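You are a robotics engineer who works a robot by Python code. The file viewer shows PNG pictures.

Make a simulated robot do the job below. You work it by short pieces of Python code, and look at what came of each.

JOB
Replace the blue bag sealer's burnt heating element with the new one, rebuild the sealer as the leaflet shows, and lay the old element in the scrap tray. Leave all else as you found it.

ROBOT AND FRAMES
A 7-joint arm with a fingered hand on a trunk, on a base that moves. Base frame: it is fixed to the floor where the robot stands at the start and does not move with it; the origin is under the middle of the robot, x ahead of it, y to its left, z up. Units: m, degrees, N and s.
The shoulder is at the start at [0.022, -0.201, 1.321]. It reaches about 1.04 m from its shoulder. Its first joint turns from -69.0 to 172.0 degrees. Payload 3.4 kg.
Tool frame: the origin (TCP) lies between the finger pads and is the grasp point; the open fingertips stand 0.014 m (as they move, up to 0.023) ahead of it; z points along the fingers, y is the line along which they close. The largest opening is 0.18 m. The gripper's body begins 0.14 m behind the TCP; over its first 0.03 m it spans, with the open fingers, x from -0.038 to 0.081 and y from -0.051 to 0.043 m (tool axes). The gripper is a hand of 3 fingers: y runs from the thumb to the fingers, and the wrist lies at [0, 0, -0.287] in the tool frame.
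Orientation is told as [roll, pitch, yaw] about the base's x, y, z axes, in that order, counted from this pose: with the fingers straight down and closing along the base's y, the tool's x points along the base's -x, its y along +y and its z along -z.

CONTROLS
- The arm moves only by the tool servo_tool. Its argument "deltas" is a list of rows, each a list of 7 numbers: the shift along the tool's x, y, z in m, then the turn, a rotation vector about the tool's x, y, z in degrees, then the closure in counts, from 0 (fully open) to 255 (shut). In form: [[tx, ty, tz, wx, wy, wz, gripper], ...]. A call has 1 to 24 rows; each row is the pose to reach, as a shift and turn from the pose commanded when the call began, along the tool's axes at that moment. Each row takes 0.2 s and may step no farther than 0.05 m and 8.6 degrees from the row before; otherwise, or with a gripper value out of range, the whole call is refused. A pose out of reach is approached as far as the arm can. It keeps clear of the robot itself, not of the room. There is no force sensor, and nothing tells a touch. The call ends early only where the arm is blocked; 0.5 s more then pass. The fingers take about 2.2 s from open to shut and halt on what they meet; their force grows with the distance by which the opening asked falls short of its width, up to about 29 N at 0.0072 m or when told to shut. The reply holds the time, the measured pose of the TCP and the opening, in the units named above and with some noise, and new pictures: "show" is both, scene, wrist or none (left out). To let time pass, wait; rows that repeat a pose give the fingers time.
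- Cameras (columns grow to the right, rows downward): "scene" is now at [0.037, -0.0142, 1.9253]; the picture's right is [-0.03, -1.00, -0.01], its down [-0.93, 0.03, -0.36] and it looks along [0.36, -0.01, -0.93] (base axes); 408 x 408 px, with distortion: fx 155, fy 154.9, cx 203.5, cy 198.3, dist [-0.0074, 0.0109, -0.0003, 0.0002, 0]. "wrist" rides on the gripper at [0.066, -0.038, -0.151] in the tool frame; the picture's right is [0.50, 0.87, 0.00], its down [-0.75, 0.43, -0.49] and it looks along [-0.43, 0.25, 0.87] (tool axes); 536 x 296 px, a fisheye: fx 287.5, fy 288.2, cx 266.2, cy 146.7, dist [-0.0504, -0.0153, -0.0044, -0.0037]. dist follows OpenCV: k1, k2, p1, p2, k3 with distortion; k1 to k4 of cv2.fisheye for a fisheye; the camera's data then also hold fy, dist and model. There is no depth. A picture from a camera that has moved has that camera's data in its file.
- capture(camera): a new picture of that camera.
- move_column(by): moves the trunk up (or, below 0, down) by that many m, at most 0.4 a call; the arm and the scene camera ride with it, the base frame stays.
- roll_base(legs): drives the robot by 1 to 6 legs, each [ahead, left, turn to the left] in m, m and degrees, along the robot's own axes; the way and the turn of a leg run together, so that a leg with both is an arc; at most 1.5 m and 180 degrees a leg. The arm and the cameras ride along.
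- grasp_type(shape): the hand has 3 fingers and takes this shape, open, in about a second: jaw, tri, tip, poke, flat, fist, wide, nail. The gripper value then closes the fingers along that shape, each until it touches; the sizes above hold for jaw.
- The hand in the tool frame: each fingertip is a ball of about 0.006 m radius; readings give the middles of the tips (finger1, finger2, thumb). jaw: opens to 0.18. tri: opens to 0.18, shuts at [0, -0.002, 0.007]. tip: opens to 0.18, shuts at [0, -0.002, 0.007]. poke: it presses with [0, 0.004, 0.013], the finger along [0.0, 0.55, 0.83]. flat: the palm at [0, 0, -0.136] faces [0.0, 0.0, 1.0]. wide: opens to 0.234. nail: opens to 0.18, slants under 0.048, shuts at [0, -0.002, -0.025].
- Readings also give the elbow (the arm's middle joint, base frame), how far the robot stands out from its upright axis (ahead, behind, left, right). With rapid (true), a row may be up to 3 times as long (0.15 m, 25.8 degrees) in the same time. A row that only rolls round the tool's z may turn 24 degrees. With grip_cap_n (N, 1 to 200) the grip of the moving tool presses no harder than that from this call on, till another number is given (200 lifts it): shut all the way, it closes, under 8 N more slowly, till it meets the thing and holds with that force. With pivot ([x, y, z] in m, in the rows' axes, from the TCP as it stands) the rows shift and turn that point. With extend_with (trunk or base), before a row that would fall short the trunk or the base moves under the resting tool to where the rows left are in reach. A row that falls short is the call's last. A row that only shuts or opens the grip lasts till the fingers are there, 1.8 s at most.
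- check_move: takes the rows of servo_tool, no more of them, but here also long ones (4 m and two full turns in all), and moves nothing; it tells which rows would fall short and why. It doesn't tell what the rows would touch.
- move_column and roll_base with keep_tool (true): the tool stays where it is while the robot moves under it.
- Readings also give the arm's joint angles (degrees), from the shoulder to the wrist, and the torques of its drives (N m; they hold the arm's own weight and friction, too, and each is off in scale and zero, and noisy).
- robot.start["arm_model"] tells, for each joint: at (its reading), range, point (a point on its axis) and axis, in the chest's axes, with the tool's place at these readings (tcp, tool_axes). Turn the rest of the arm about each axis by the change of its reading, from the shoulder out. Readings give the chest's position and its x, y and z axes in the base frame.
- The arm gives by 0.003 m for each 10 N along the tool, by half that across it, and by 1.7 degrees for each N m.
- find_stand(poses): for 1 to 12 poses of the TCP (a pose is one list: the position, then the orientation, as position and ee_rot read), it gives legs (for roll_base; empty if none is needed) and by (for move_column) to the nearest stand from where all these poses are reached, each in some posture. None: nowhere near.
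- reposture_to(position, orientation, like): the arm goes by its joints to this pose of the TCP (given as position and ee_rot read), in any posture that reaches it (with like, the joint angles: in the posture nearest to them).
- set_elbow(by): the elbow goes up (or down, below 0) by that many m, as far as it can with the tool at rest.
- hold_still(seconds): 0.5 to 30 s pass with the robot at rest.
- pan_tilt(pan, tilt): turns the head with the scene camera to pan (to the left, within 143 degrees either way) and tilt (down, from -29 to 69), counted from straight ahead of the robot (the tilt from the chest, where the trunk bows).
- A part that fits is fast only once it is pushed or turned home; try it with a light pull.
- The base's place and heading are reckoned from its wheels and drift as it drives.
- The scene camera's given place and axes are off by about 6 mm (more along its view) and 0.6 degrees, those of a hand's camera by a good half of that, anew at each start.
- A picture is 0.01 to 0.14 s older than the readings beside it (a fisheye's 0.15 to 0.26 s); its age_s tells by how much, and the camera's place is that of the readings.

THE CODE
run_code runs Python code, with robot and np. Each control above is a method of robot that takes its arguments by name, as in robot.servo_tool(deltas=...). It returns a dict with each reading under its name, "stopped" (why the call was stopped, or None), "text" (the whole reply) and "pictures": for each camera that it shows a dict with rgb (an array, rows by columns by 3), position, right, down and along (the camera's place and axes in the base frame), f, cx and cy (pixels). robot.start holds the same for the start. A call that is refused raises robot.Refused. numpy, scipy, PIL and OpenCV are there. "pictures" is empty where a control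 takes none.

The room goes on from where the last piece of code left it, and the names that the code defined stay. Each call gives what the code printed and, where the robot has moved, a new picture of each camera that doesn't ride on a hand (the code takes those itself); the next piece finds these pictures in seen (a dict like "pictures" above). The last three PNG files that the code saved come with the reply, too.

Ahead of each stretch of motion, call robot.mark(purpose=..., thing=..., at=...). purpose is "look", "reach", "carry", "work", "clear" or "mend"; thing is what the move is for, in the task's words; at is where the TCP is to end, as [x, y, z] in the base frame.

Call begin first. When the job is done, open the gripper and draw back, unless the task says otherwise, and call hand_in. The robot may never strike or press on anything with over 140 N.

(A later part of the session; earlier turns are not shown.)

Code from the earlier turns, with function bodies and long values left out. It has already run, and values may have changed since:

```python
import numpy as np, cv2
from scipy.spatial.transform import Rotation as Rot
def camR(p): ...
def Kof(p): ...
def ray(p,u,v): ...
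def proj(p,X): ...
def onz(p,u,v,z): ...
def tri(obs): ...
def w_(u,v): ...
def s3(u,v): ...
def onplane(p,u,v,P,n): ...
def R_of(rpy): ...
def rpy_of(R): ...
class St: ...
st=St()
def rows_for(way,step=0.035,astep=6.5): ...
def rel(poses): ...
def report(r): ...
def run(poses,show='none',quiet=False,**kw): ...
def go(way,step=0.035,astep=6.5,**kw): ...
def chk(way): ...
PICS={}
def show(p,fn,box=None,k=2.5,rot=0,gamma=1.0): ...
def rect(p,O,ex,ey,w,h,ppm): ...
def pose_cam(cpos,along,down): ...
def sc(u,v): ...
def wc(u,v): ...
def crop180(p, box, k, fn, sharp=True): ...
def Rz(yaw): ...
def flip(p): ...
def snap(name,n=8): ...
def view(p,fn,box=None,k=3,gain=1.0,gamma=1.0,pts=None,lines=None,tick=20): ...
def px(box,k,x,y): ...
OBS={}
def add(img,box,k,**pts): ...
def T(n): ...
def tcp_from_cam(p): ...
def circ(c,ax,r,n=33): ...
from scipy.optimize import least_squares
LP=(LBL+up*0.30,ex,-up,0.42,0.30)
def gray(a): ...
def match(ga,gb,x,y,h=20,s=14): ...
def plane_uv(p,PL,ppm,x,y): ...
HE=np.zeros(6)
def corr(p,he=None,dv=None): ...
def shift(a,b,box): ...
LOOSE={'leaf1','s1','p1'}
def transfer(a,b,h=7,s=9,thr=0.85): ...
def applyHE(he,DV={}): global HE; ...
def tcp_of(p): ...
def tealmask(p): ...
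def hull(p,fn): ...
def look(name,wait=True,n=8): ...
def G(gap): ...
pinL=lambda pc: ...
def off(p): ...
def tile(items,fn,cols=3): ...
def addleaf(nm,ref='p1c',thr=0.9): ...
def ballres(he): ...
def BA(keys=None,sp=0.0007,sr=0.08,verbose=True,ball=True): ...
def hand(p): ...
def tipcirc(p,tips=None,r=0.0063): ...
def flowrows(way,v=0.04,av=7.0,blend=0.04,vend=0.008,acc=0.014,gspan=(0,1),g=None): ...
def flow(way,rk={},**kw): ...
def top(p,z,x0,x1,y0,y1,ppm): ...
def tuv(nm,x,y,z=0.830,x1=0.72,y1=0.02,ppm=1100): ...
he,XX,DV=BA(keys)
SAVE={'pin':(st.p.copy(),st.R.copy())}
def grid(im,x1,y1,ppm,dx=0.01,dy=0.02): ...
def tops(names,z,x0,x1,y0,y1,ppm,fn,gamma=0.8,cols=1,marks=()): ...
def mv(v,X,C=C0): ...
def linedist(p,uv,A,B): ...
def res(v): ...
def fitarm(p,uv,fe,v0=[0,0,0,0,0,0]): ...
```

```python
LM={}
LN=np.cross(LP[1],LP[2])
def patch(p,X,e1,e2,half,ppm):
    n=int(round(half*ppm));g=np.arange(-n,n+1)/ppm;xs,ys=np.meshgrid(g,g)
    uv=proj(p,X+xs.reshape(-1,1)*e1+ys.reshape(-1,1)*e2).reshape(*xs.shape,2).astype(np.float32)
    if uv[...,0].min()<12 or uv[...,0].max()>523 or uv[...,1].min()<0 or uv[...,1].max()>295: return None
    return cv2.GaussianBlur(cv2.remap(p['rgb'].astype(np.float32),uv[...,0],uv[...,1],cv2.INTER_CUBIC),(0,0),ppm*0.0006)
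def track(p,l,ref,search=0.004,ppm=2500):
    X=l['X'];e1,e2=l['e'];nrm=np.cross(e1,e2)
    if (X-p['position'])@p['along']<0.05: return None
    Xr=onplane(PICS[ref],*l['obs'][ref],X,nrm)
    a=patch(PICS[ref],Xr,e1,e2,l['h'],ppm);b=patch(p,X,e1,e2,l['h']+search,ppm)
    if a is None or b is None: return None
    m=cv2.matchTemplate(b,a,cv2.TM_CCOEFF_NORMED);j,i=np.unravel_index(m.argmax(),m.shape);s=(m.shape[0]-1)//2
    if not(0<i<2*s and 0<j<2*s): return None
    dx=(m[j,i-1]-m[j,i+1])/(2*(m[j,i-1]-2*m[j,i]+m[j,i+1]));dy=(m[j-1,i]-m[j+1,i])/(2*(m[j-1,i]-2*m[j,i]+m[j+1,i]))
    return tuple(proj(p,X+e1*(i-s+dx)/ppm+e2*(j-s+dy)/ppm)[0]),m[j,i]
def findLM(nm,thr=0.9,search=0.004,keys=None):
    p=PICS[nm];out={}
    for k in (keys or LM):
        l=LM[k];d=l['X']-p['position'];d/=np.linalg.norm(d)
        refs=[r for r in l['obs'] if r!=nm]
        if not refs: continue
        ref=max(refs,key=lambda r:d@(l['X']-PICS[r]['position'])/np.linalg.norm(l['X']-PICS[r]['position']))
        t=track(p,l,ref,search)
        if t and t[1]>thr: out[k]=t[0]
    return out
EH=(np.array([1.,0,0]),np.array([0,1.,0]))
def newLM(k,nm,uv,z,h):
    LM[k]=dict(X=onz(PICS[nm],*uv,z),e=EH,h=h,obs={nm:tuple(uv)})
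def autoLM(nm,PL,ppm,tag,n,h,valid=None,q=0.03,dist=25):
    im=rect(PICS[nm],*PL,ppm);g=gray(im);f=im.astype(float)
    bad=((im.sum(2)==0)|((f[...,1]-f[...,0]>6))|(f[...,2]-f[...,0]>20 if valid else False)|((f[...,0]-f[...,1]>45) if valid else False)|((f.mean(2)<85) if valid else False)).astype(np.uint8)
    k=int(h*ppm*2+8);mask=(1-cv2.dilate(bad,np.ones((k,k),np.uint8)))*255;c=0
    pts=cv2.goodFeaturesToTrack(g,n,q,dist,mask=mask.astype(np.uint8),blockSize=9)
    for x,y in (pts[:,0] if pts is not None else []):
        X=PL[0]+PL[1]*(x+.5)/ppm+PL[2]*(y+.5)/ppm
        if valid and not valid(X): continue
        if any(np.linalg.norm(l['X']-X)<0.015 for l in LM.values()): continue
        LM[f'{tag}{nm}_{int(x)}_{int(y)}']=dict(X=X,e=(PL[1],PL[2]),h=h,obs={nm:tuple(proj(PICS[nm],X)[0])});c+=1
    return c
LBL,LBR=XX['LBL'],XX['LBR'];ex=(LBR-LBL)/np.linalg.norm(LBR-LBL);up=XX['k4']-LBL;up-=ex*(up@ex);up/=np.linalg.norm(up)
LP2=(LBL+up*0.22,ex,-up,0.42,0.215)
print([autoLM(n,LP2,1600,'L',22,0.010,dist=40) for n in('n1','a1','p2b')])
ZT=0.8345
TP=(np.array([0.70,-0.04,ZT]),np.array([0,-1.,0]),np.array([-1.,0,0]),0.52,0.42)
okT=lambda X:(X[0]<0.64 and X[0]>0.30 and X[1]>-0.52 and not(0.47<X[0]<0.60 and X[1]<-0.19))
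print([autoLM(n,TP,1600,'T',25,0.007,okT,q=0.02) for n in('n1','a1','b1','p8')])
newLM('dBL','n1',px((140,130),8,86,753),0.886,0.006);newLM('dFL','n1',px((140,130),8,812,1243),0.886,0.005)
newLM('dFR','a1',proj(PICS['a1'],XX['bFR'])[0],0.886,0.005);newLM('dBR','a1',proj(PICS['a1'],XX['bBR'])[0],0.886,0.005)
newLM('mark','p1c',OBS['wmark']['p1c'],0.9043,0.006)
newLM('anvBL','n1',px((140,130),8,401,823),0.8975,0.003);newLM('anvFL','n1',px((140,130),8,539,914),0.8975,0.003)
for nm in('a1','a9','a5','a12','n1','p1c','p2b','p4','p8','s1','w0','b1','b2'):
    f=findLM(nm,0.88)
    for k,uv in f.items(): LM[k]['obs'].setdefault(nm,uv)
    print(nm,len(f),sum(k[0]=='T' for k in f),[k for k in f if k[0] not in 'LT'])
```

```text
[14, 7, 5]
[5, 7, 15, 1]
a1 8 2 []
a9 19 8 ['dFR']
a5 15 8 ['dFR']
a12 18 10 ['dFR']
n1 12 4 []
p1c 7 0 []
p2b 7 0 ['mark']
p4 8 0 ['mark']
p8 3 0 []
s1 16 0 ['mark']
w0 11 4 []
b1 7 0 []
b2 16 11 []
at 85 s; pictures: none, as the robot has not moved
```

```python
def setcam(nm,dv): PICS[nm]=corr(PICS[nm],HE,dv)
def locate(nm,thr=0.85,search=0.004,verbose=True,it=2,extra=()):
    dv=np.zeros(6)
    for _ in range(it):
        f=findLM(nm,thr,search);search=0.0025
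        ks=list(f);X=np.array([LM[k]['X'] for k in ks]+[e[0] for e in extra]).reshape(-1,3);uv=np.array([f[k] for k in ks]+[e[1] for e in extra]).reshape(-1,2)
        if len(X)<3: print('locate: too few',len(X));return f
        base=PICS[nm]
        def res(v):
            e=((proj(corr(base,HE,v),X)-uv)/0.35).ravel();e=np.sign(e)*np.sqrt(2*np.log1p(e*e/2))
            return np.concatenate([v[:3]/0.0012,v[3:]/np.radians(0.12),e])
        s=least_squares(res,dv,x_scale=1e-3);dv=s.x;setcam(nm,dv)
    sd=np.sqrt(np.diag(np.linalg.inv(s.jac.T@s.jac)));e=np.linalg.norm(proj(PICS[nm],X)-uv,axis=1)
    P,R=hand(PICS[nm])
    if verbose: print(f'  loc {nm}: n={len(X)} med={np.median(e):.2f} dv',np.round(dv[:3]*1e3,1),np.round(np.degrees(dv[3:]),2),'sd',np.round(sd[:3]*1e3,2),'hand',P,np.round(rpy_of(R),2))
    return f
from scipy.sparse import lil_matrix
def BA2(imgs,anchor=None):
    keys=[k for k in LM if sum(i in imgs for i in LM[k]['obs'])>1];ni=len(imgs)
    idx={i:[j for j,k in enumerate(keys) if i in LM[k]['obs']] for i in imgs};uv={i:np.array([LM[keys[j]]['obs'][i] for j in idx[i]]) for i in imgs}
    X0=np.array([LM[k]['X'] for k in keys]);N=np.array([np.cross(*LM[k]['e']) for k in keys]);isT=np.array([k[0]=='T' for k in keys])
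    def res(v):
        X=v[6*ni:-1].reshape(-1,3);out=[]
        for a,i in enumerate(imgs):
            dv=v[6*a:6*a+6];m=8 if i in LOOSE else 1
            out+=[dv[:3]/0.0008/m,dv[3:]/np.radians(0.09)/m]
            if len(idx[i]):
                e=((proj(corr(PICS[i],HE,dv),X[idx[i]])-uv[i])/0.3).ravel();out.append(np.sign(e)*np.sqrt(2*np.log1p(e*e/2)))
        out+=[((X-X0)*N).sum(1)[~isT]/0.002,(X[isT,2]-v[-1])/0.0003]
        return np.concatenate(out)
    s=least_squares(res,np.concatenate([np.zeros(6*ni),X0.ravel(),[ZT]]),x_scale=1e-3,max_nfev=25)
    X=s.x[6*ni:-1].reshape(-1,3)
    for k,x in zip(keys,X): LM[k]['X']=x
    for a,i in enumerate(imgs):
        setcam(i,s.x[6*a:6*a+6]);e=np.linalg.norm(proj(PICS[i],X[idx[i]])-uv[i],axis=1) if len(idx[i]) else [0]
        print(i,len(idx[i]),'med',np.round(np.median(e),2),np.round(s.x[6*a:6*a+3]*1e3,1),np.round(np.degrees(s.x[6*a+3:6*a+6]),2))
        for j,ee in zip(idx[i],e):
            if ee>1.5: LM[keys[j]]['obs'].pop(i)
    print('table z',s.x[-1])
    for k,l in LM.items():
        if k not in keys and l['obs']:
            i=list(l['obs'])[0];l['X']=onplane(PICS[i],*l['obs'][i],l['X'],np.cross(*l['e']))
LM['dFL']['obs'].update(OBS['bFL']);LM['dFR']['obs'].update(OBS['bFR']);LM['dBR']['obs'].update(OBS['bBR']);LM['mark']['obs'].update(OBS['wmark'])
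LM['dFR']['obs']['n1']=px((260,0),10,1152,402);LM['dBR']['obs']['n1']=px((260,0),10,530,165);LM['mark']['obs']['n1']=px((260,0),10,965,545)
IM=['a1','a9','a5','a12','n1','p1c','p2b','p4','p8','s1','w0','b1','b2']
BA2(IM)
for nm in IM:
    f=findLM(nm,0.85,0.002)
    for k,uv in f.items(): LM[k]['obs'].setdefault(nm,uv)
BA2(IM)
for k in LM:
    if k[0] not in 'LT':print(k,LM[k]['X'],list(LM[k]['obs']))
p=PICS['n1']
print('nFL',onz(p,*px((140,130),8,1013,556),.9065),'nBL',onz(p,*px((140,130),8,482,260),.9065),'nFR',onz(p,*px((260,0),10,742,852),.9065))
```

```text
a1 23 med 0.07 [0.2 0.  0.4] [ 0.04 -0.08 -0.02]
a9 19 med 0.08 [-0.7  1.1 -0.6] [ 0.03 -0.01 -0.01]
a5 15 med 0.1 [-0.1 -0.1  0.2] [ 0.01 -0.02 -0.12]
a12 18 med 0.1 [-0.6  0.4 -0.3] [0.02 0.05 0.14]
n1 18 med 0.11 [-0.5  0.  -0.1] [0.02 0.07 0.02]
p1c 9 med 0.1 [ 0.3 -0.1  0.1] [ 0.02 -0.02 -0.03]
p2b 9 med 0.09 [-0.   0.3  0.1] [ 0.01 -0.01  0.02]
p4 8 med 0.07 [ 0.7 -0.4  0.4] [-0.02 -0.02 -0.02]
p8 4 med 0.04 [ 0.3 -0.4  0.1] [-0.01 -0.01 -0.01]
s1 19 med 0.16 [ 0.5 -0.  -0.5] [ 0.11 -0.83  0.1 ]
w0 15 med 0.25 [ 0.  -0.3  0.2] [-0.04 -0.02  0.03]
b1 19 med 0.08 [ 0.4 -0.3 -0.9] [ 0.03  0.04 -0.04]
b2 17 med 0.09 [-0.  -0.2  0.6] [-0.04  0.   -0.04]
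table z 0.8305739619374168
a1 27 med 0.08 [0.4 0.  0.3] [ 0.02 -0.06 -0.02]
a9 24 med 0.07 [-0.6  1.  -0.7] [ 0.03 -0.01 -0.01]
a5 19 med 0.12 [-0.  -0.2  0.1] [ 0.02 -0.02 -0.12]
a12 21 med 0.1 [-0.5  0.3 -0.4] [0.02 0.05 0.14]
n1 18 med 0.09 [-0.2  0.1 -0.2] [-0.    0.08 -0.02]
p1c 9 med 0.11 [ 0.4 -0.1  0. ] [ 0.02 -0.02 -0.03]
p2b 10 med 0.09 [ 0.2  0.4 -0. ] [ 0.02 -0.    0.03]
p4 8 med 0.08 [ 0.8 -0.3  0.3] [-0.02 -0.02 -0.04]
p8 5 med 0.08 [ 0.2 -0.4  0.1] [-0.   -0.03 -0.  ]
s1 22 med 0.12 [ 0.7  0.1 -0.5] [ 0.09 -0.78  0.06]
w0 23 med 0.21 [-0.1 -0.1  0.4] [-0.03 -0.01  0.01]
b1 23 med 0.1 [ 0.  -0.4 -0.6] [ 0.01  0.04 -0.04]
b2 18 med 0.09 [-0.6 -0.3  0.7] [-0.05 -0.02 -0.02]
table z 0.8303667575682495
dBL [ 0.5914 -0.2061  0.8848] ['n1', 'b1']
dFL [ 0.4976 -0.2062  0.8858] ['s1', 'w0', 'b1', 'b2']
dFR [ 0.4988 -0.5296  0.8856] ['a1', 'a9', 'a5', 'a12', 's1', 'w0', 'p1c', 'p2b', 'n1']
dBR [ 0.5889 -0.5297  0.8862] ['a1', 's1', 'w0', 'n1', 'a9', 'a5']
mark [ 0.5084 -0.4611  0.9046] ['p1c', 'p2b', 'p4', 's1', 'w0', 'p3', 'n1', 'a1', 'a9', 'a5', 'a12', 'p8']
anvBL [ 0.5524 -0.2192  0.8975] ['n1']
anvFL [ 0.536  -0.2191  0.8975] ['n1']
nFL [ 0.5137 -0.2702  0.9065] nBL [ 0.5755 -0.2706  0.9065] nFR [ 0.513  -0.4006  0.9065]
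at 85 s; pictures: none, as the robot has not moved
```

```python
ZT=0.8305
NUT={'FL':np.array([0.5130,-0.2705]),'BL':np.array([0.5752,-0.2706]),'FR':np.array([0.5130,-0.4005]),'BR':np.array([0.5752,-0.4005])}
def offs(nm): return st.p-hand(PICS[nm])[0]
o=offs('n1')
r=flow([(np.array([*NUT['FL'],0.9065])+o,Rz(-90))],v=0.016,vend=0.004,acc=0.008)
r=go([(None,None,255)],grip_cap_n=15)
p=look('n2');locate('n2')
robot.mark(purpose='work',thing='front left thumb nut',at=[0.513,-0.2705,0.935])
r=go([(st.p+[0,0,0.006],None,None)],step=0.002)
p=look('n3');locate('n3')
tile([(n,(190,110,350,250),5,dict(gamma=0.7,tick=10)) for n in('n2','n3')],'a.png',2)
print(PICS['n2']['read']['joint torques'],PICS['n3']['read']['joint torques'])
```

```text
t 86.9 pos [0.5127, -0.2693, 0.9072] rot [0.2, 0.1, -90.2] gap 0.041 stopped None | err mm [-0.8 -0.1  1. ] elbow [0.2313, -0.5036, 1.2093] q [60.6, 56.8, -73.0, 115.7, 71.7, -89.4, 56.7]
t 88.7 pos [0.5127, -0.2696, 0.9071] rot [0.3, 0.1, -90.1] gap 0.0206 stopped None | err mm [-0.8 -0.4  0.9] elbow [0.2322, -0.507, 1.21] q [60.6, 57.0, -73.0, 115.8, 71.7, -89.3, 56.6]
n2 tcp(cam) [ 0.511  -0.272   0.9064] [  0.16   0.04 -90.11] cmd [ 0.5135 -0.2692  0.9062] read [0.5126, -0.2696, 0.9071] gap 0.0206 tips [[0.0155, 0.0086, 0.007], [-0.0128, 0.0073, 0.0071], [-0.0001, -0.014, 0.0064]]
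  loc n2: n=18 med=0.13 dv [ 0.4  0.1 -0.2] [0.03 0.06 0.01] sd [0.15 0.12 0.2 ] hand [ 0.5114 -0.2719  0.9061] [  0.1    0.07 -90.1 ]
t 90.0 pos [0.5117, -0.2699, 0.9071] rot [0.1, 0.1, -90.1] gap 0.0202 stopped None | err mm [-1.8 -0.7 -5.1] elbow [0.2332, -0.5055, 1.2109] q [60.7, 56.8, -72.9, 115.8, 71.9, -89.7, 56.7]
n3 tcp(cam) [ 0.5126 -0.2718  0.9081] [  0.     0.01 -90.02] cmd [ 0.5135 -0.2692  0.9122] read [0.5131, -0.2686, 0.9086] gap 0.0198 tips [[0.0155, 0.0086, 0.007], [-0.0128, 0.0073, 0.0071], [-0.0001, -0.014, 0.0064]]
  loc n3: n=18 med=0.30 dv [-1.2  0.  -1. ] [ 0.01 -0.18  0.02] sd [0.19 0.14 0.22] hand [ 0.5114 -0.2718  0.9071] [  0.18   0.02 -90.  ]
[18.23, 4.87, 10.53, 2.0, -0.91, 0.38, 0.04] [22.86, 4.74, 13.81, 3.87, -1.1, 0.49, 0.05]
at 91 s; pictures: scene, a.png
```

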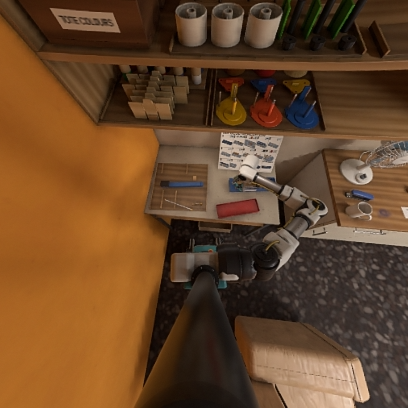

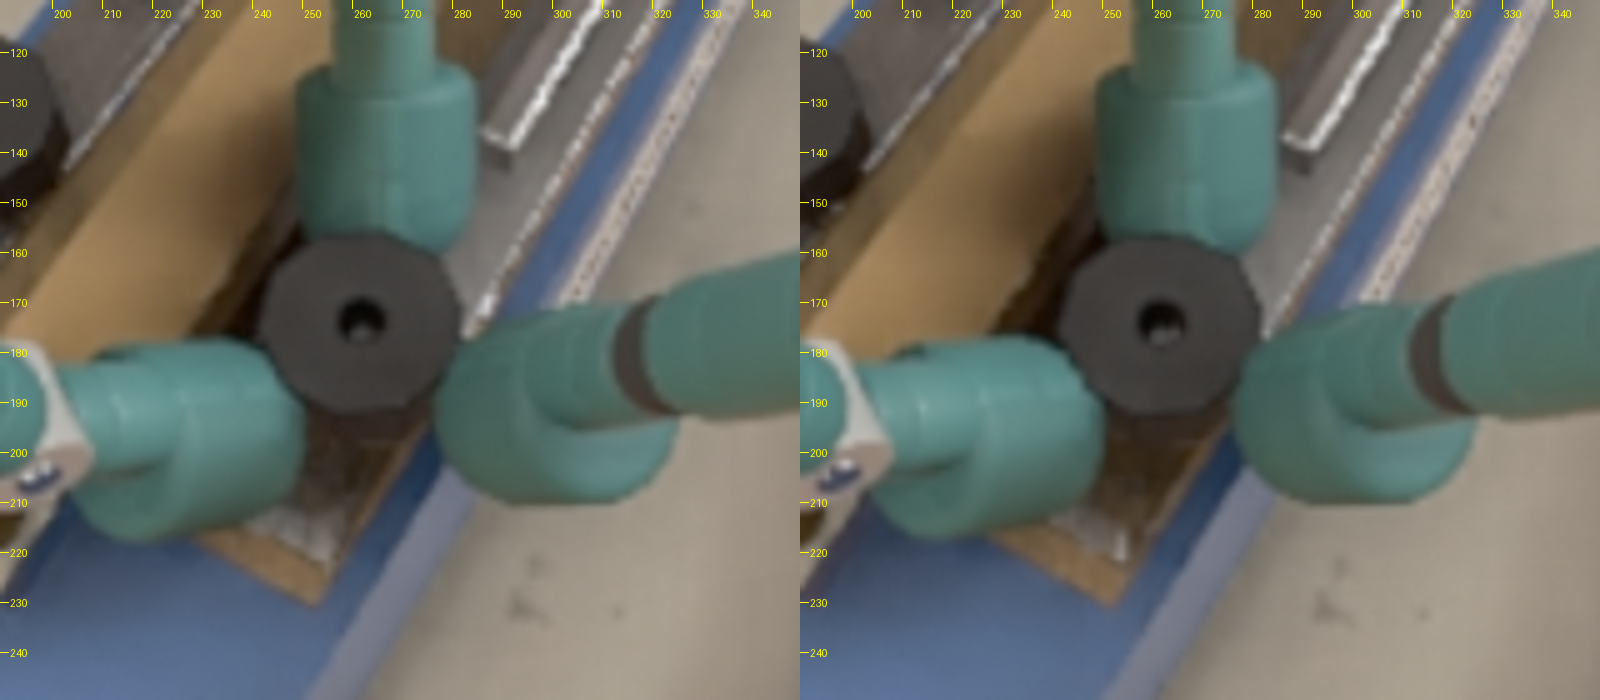

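```python
r=go([(st.p+[0.001,0.001,-0.005],None,None)],step=0.002)
r=go([(None,Rz(-65),None)],astep=6)
p=look('n4');locate('n4');print(st.last['joint torques'])
tile([(n,(190,110,350,250),5,dict(gamma=0.6,tick=10)) for n in('n2','n4')],'a.png',2)
tops(['n2','n4'],0.9065,0.49,0.545,-0.30,-0.24,11000,'b.png',gamma=0.55,cols=2)
```

```text
t 91.3 pos [0.5142, -0.2697, 0.9078] rot [0.3, 0.1, -90.2] gap 0.0197 stopped None | err mm [-0.3 -1.5  0.6] elbow [0.2353, -0.5049, 1.2077] q [60.7, 56.6, -72.9, 115.7, 71.6, -89.7, 56.9]
t 92.9 pos [0.5136, -0.2707, 0.9056] rot [0.2, 0.0, -65.3] gap 0.0181 stopped None | err mm [-0.9 -2.5 -1.6] elbow [0.234, -0.5059, 1.2145] q [61.7, 56.8, -74.0, 115.5, 72.0, -89.1, 32.0]
n4 tcp(cam) [ 0.5131 -0.2706  0.9065] [  0.07  -0.07 -65.22] cmd [ 0.5145 -0.2682  0.9072] read [0.5149, -0.2698, 0.9075] gap 0.0181 tips [[0.0121, 0.0075, 0.0067], [-0.0116, 0.0051, 0.0072], [0.0002, -0.0115, 0.0061]]
  loc n4: n=14 med=0.20 dv [ 1.3 -0.5  0.5] [ 0.03 -0.07 -0.07] sd [0.19 0.2  0.24] hand [ 0.5144 -0.271   0.9071] [  0.15  -0.07 -65.29]
[19.34, 3.72, 11.19, 2.96, -0.49, 0.71, -0.03]
at 93 s; pictures: scene, a.png, b.png
```

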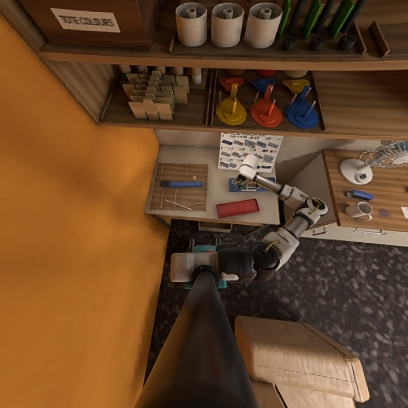

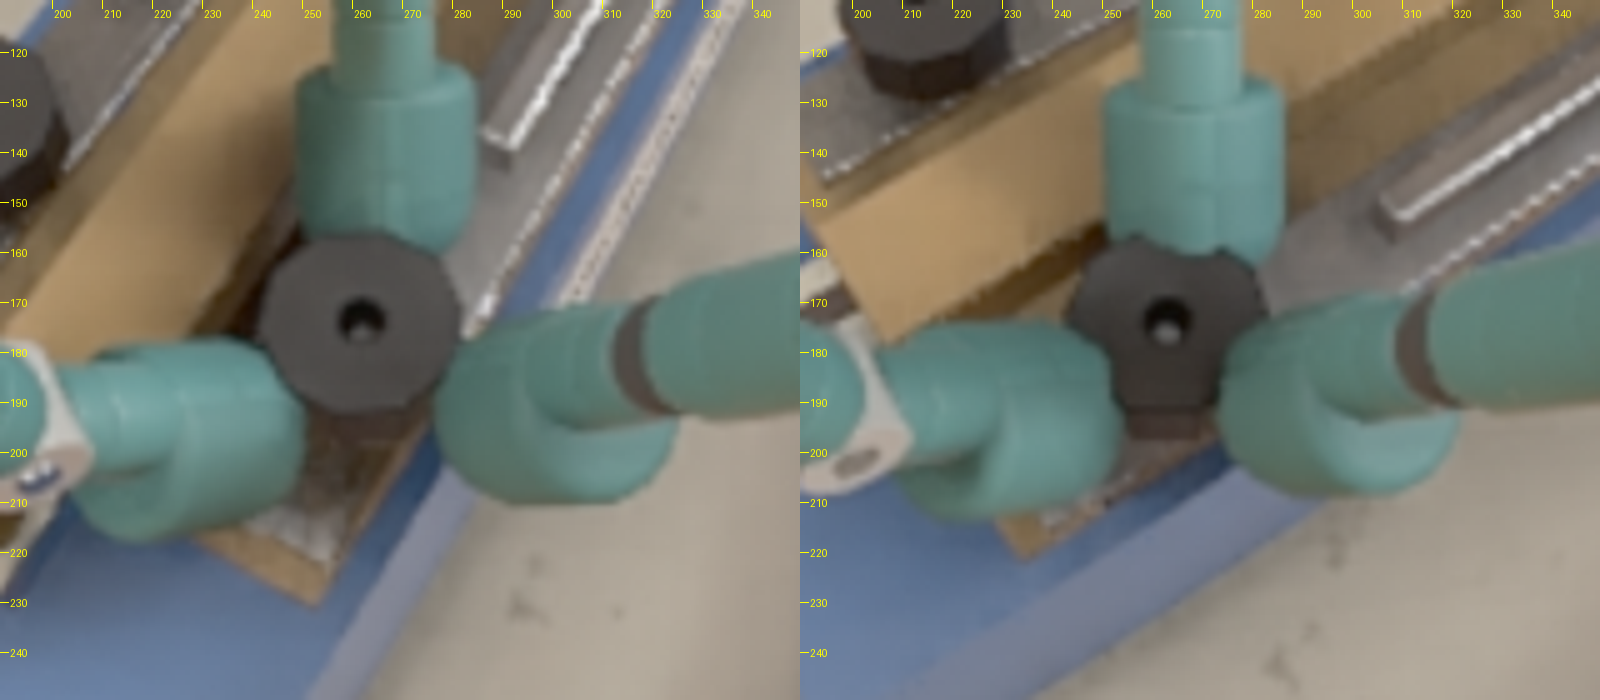

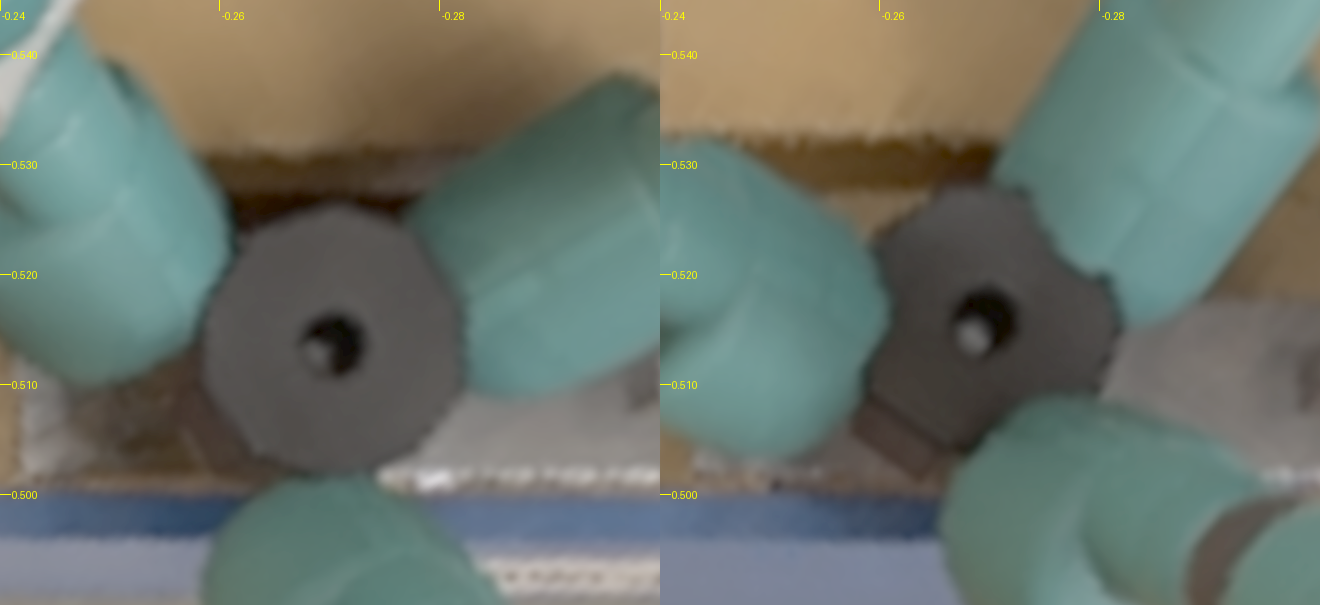

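```python
tops(['n1','n2','n4'],0.886,0.485,0.60,-0.55,-0.19,4000,'a.png')
view('n4','b.png',gamma=0.7)
```

```text
at 93 s; pictures: a.png, b.png
```

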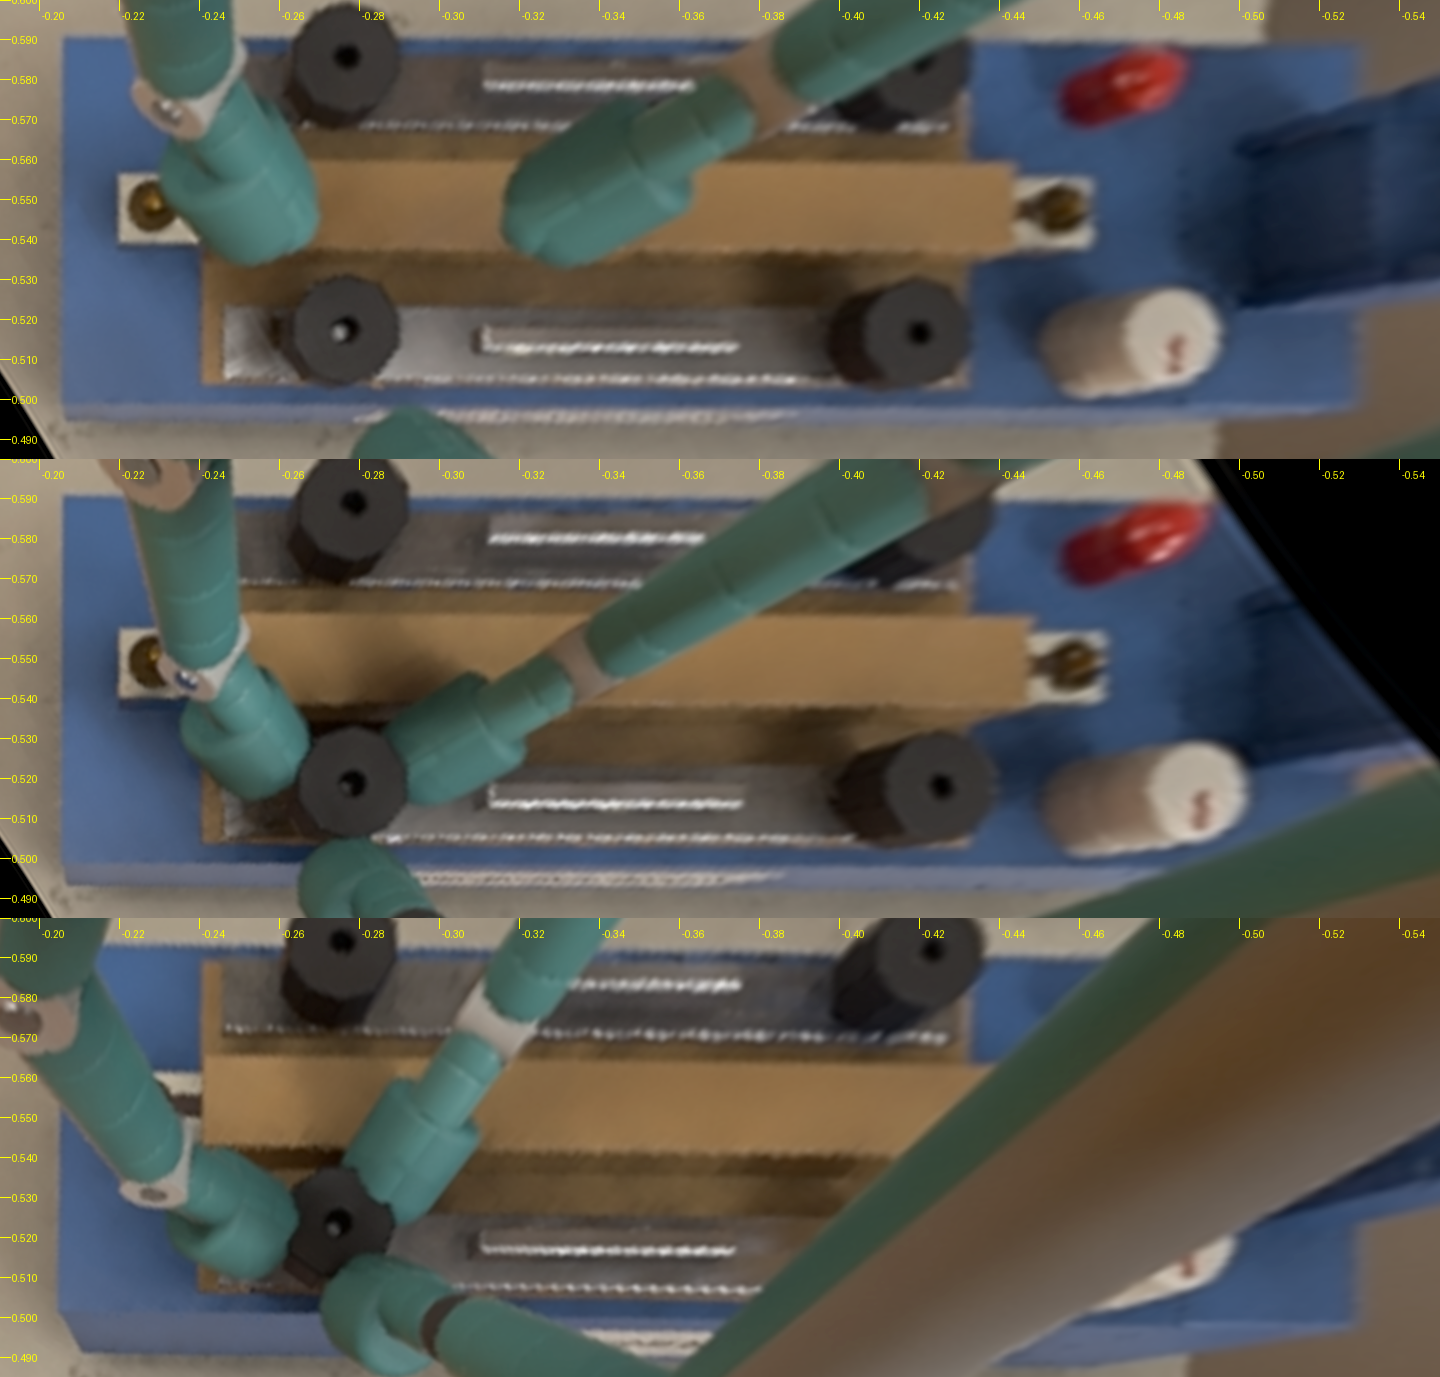

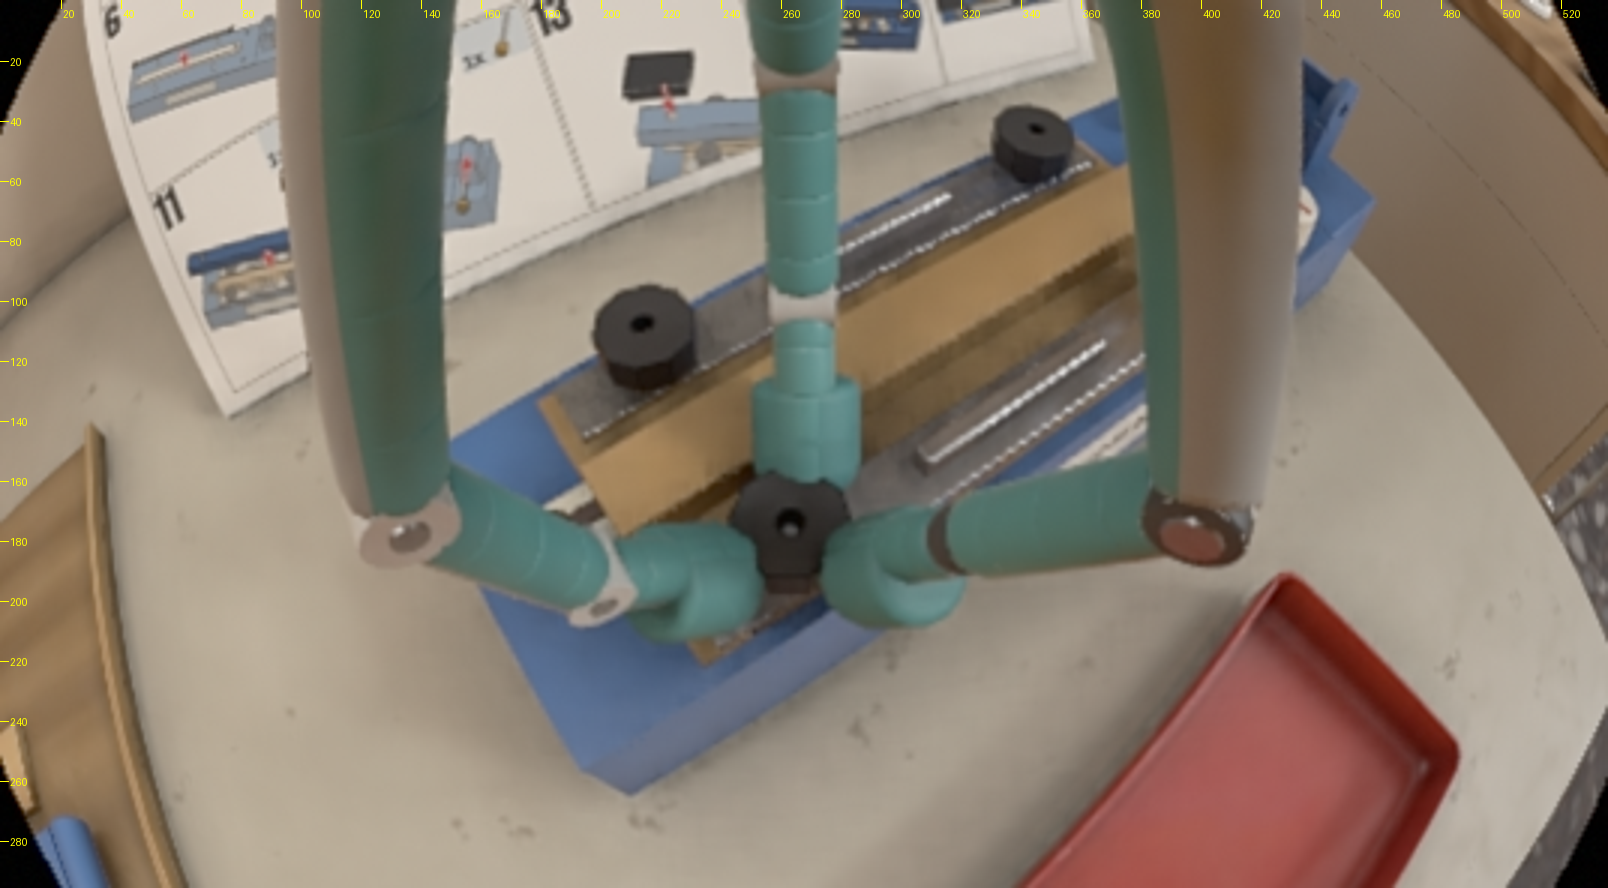

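```python
def nut_in_hand(p,uv,ztool=0.0):
    P,R=hand(p);X=onplane(p,*uv,P+R[:,2]*ztool,R[:,2]);return R.T@(X-P)
nh=nut_in_hand(PICS['n4'],(262.7,173.3),0.0005);print(nh)
def turnrows(deg,piv,dz=0.0,step=15,g=None):
    """turn about the vertical through the tool point piv"""
    n=max(1,int(np.ceil(abs(deg)/step)));c=st.p+st.R@piv;out=[]
    fr=np.arange(1,n+1)/n
    for f in fr:
        R=Rot.from_euler('z',deg*f,degrees=True).as_matrix()@st.R;out.append((c-R@piv+[0,0,dz*f],R,st.g if g is None else g))
    return out
robot.mark(purpose='work',thing='front left thumb nut',at=[0.515,-0.270,0.908])
r=run(turnrows(90,np.array([nh[0],nh[1],0])*0.7,step=8),grip_cap_n=8)
p=look('n5');print(st.last['joint torques'])
tile([(n,(190,110,350,250),5,dict(gamma=0.6,tick=10)) for n in('n4','n5')],'a.png',2);view('n5','b.png',gamma=0.7)
```

```text
[0.0008 0.0021 0.0005]
t 96.2 pos [0.5175, -0.2678, 0.9083] rot [0.1, -0.2, 24.8] gap 0.0171 stopped None | err mm [0.8 0.4 1.1] elbow [0.2393, -0.5059, 1.2298] q [67.0, 57.3, -80.5, 114.9, 73.9, -85.8, -57.7]
n5 tcp(cam) [ 0.5164 -0.2695  0.9082] [ 0.04 -0.19 24.86] cmd [ 0.5167 -0.2682  0.9072] read [0.5175, -0.2677, 0.9083] gap 0.0171 tips [[0.0112, 0.0081, 0.0057], [-0.0123, 0.0021, 0.0064], [-0.0003, -0.0111, 0.0059]]
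[16.92, 4.61, 9.57, 1.02, -0.67, -0.08, 0.03]
at 97 s; pictures: scene, a.png, b.png
```

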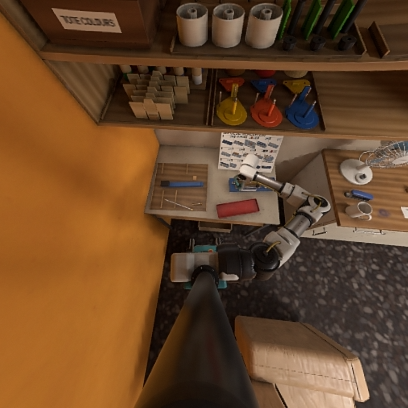

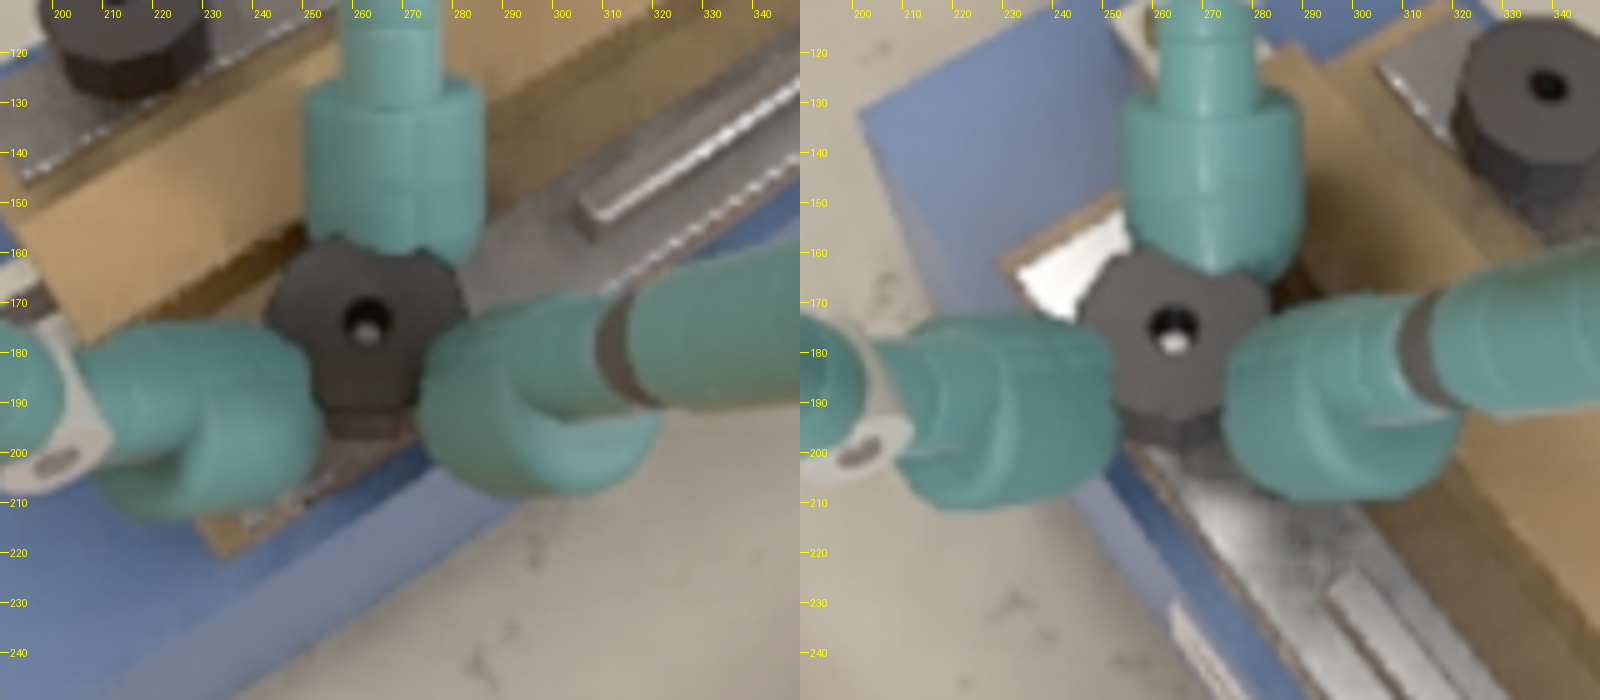

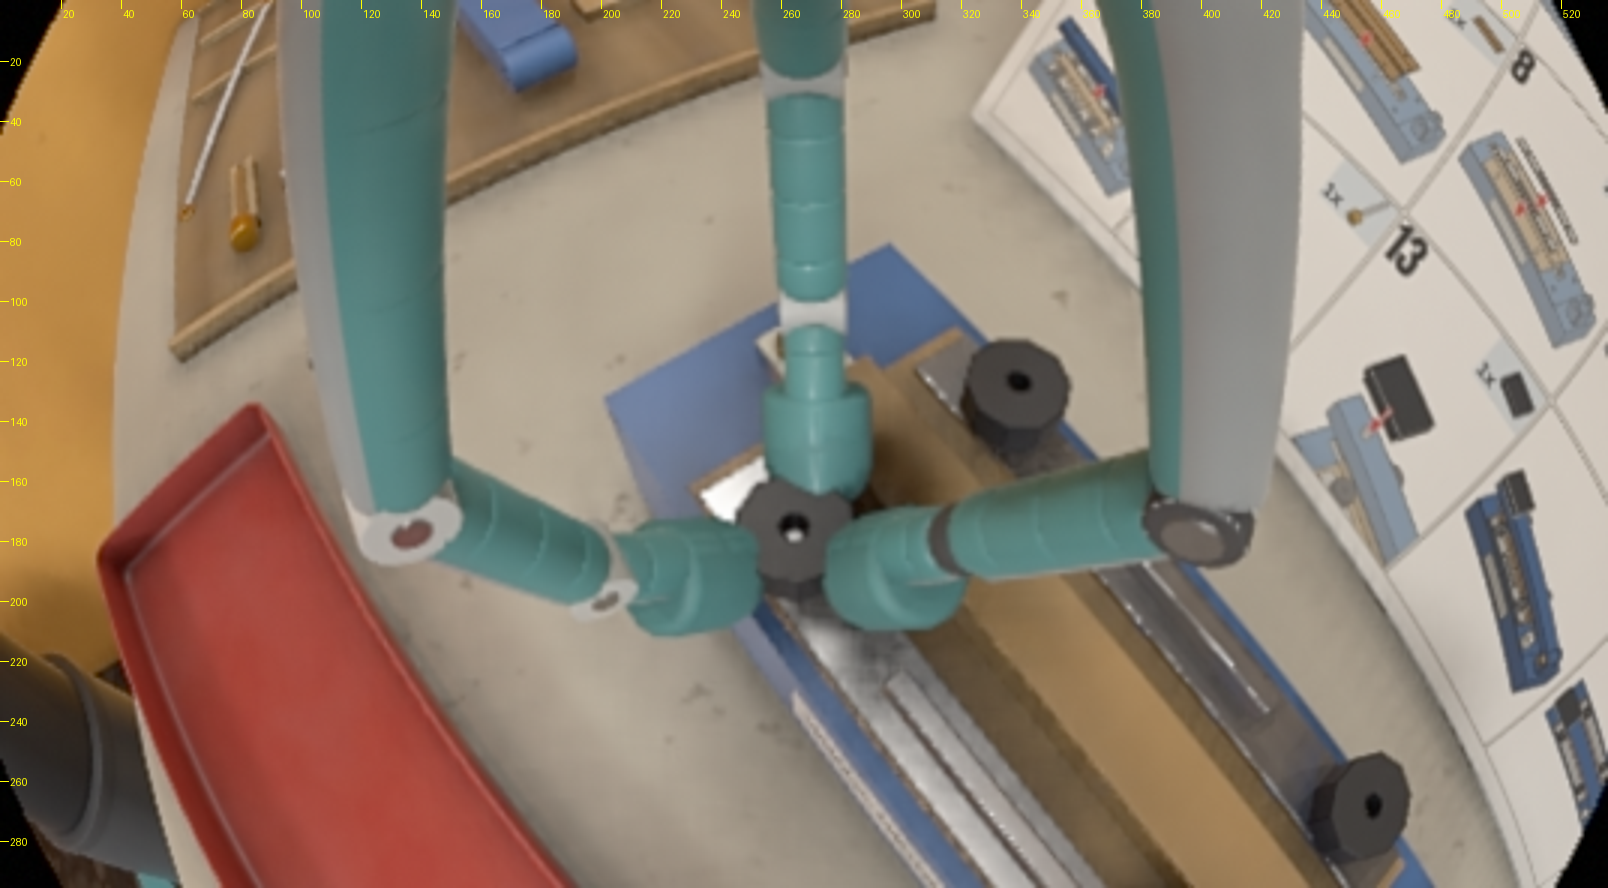

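```python
r=go([(st.p+[0,0,0.003],None,None)],step=0.0015)
p=look('n6');print(st.last['joint torques'])
tile([(n,(225,140,305,210),10,dict(gamma=0.6,tick=10)) for n in('n5','n6')],'a.png',2)
print('sealer',shift(PICS['n5'],p,(315,105,365,150)),'table',shift(PICS['n5'],p,(170,190,200,260)),'nut',shift(PICS['n5'],p,(254,165,275,190)))
```

```text
t 97.5 pos [0.5176, -0.2679, 0.9086] rot [0.2, -0.1, 24.7] gap 0.0172 stopped None | err mm [ 0.9  0.3 -1.6] elbow [0.2412, -0.5079, 1.2299] q [67.1, 57.3, -80.4, 115.0, 74.1, -86.0, -57.5]
n6 tcp(cam) [ 0.5167 -0.2698  0.9087] [ 0.03 -0.15 24.82] cmd [ 0.5167 -0.2682  0.9102] read [0.5178, -0.268, 0.9088] gap 0.0172 tips [[0.0112, 0.0081, 0.0057], [-0.0104, 0.0028, 0.0074], [-0.0003, -0.0111, 0.0059]]
[19.92, 5.49, 11.64, 1.97, -0.94, -0.41, 0.05]
sealer (array([-0.766 ,  0.3326], dtype=float32), 0.9968021676164613) table (array([-0.4446,  0.6294], dtype=float32), 0.921939501455363) nut (array([-0.8014,  0.3109], dtype=float32), 0.9755043353789059)
at 98 s; pictures: scene, a.png
```

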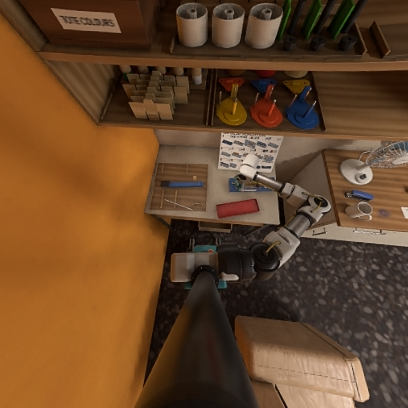

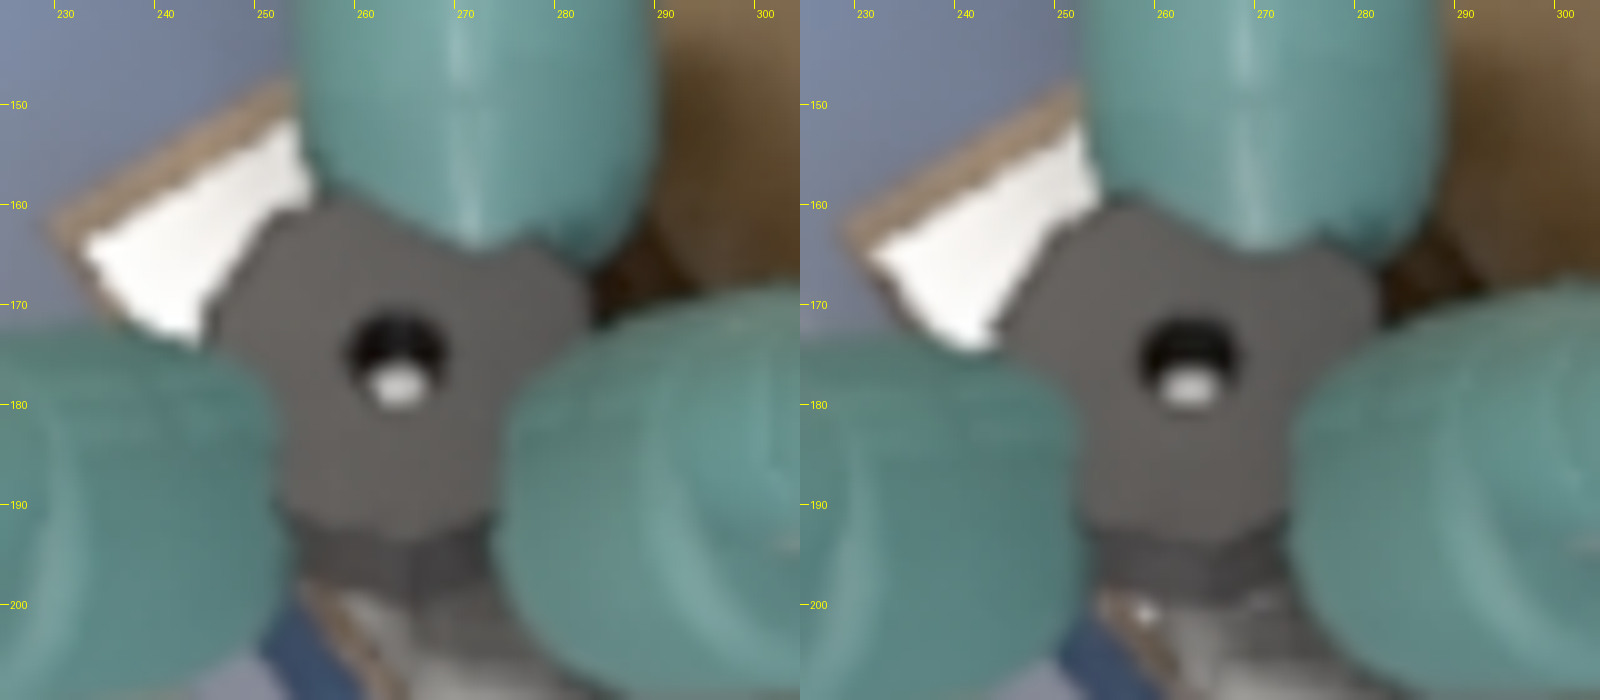

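```python
r=go([(st.p+[-0.0005,-0.0007,-0.0012],None,None)])
r=run(turnrows(112,np.zeros(3),step=14))
p=look('n7');print(st.last['joint torques'])
tile([(n,(225,140,305,210),10,dict(gamma=0.6,tick=10)) for n in('n6','n7')],'a.png',2);view('n7','b.png',gamma=0.7)
```

```text
t 98.3 pos [0.5178, -0.268, 0.9088] rot [0.2, -0.2, 24.7] gap 0.0172 stopped None | err mm [ 1.6  0.9 -0.2] elbow [0.2415, -0.507, 1.2338] q [67.0, 57.4, -80.4, 115.2, 73.9, -85.9, -57.4]
t 100.5 pos [0.5157, -0.2681, 0.9085] rot [0.0, 0.0, 137.0] gap 0.0144 stopped None | err mm [-0.5  0.8 -0.5] elbow [0.2405, -0.5107, 1.246] q [71.7, 57.9, -86.0, 115.3, 75.6, -83.4, -169.1]
n7 tcp(cam) [ 0.514  -0.2685  0.9082] [ -0.21  -0.06 137.08] cmd [ 0.5162 -0.2689  0.909 ] read [0.5157, -0.2682, 0.9085] gap 0.0145 tips [[0.0091, 0.008, 0.0067], [-0.0124, 0.0024, 0.0065], [-0.0003, -0.0111, 0.0059]]
[18.99, 6.43, 9.94, -0.43, -1.51, -0.96, -0.07]
at 101 s; pictures: scene, a.png, b.png
```

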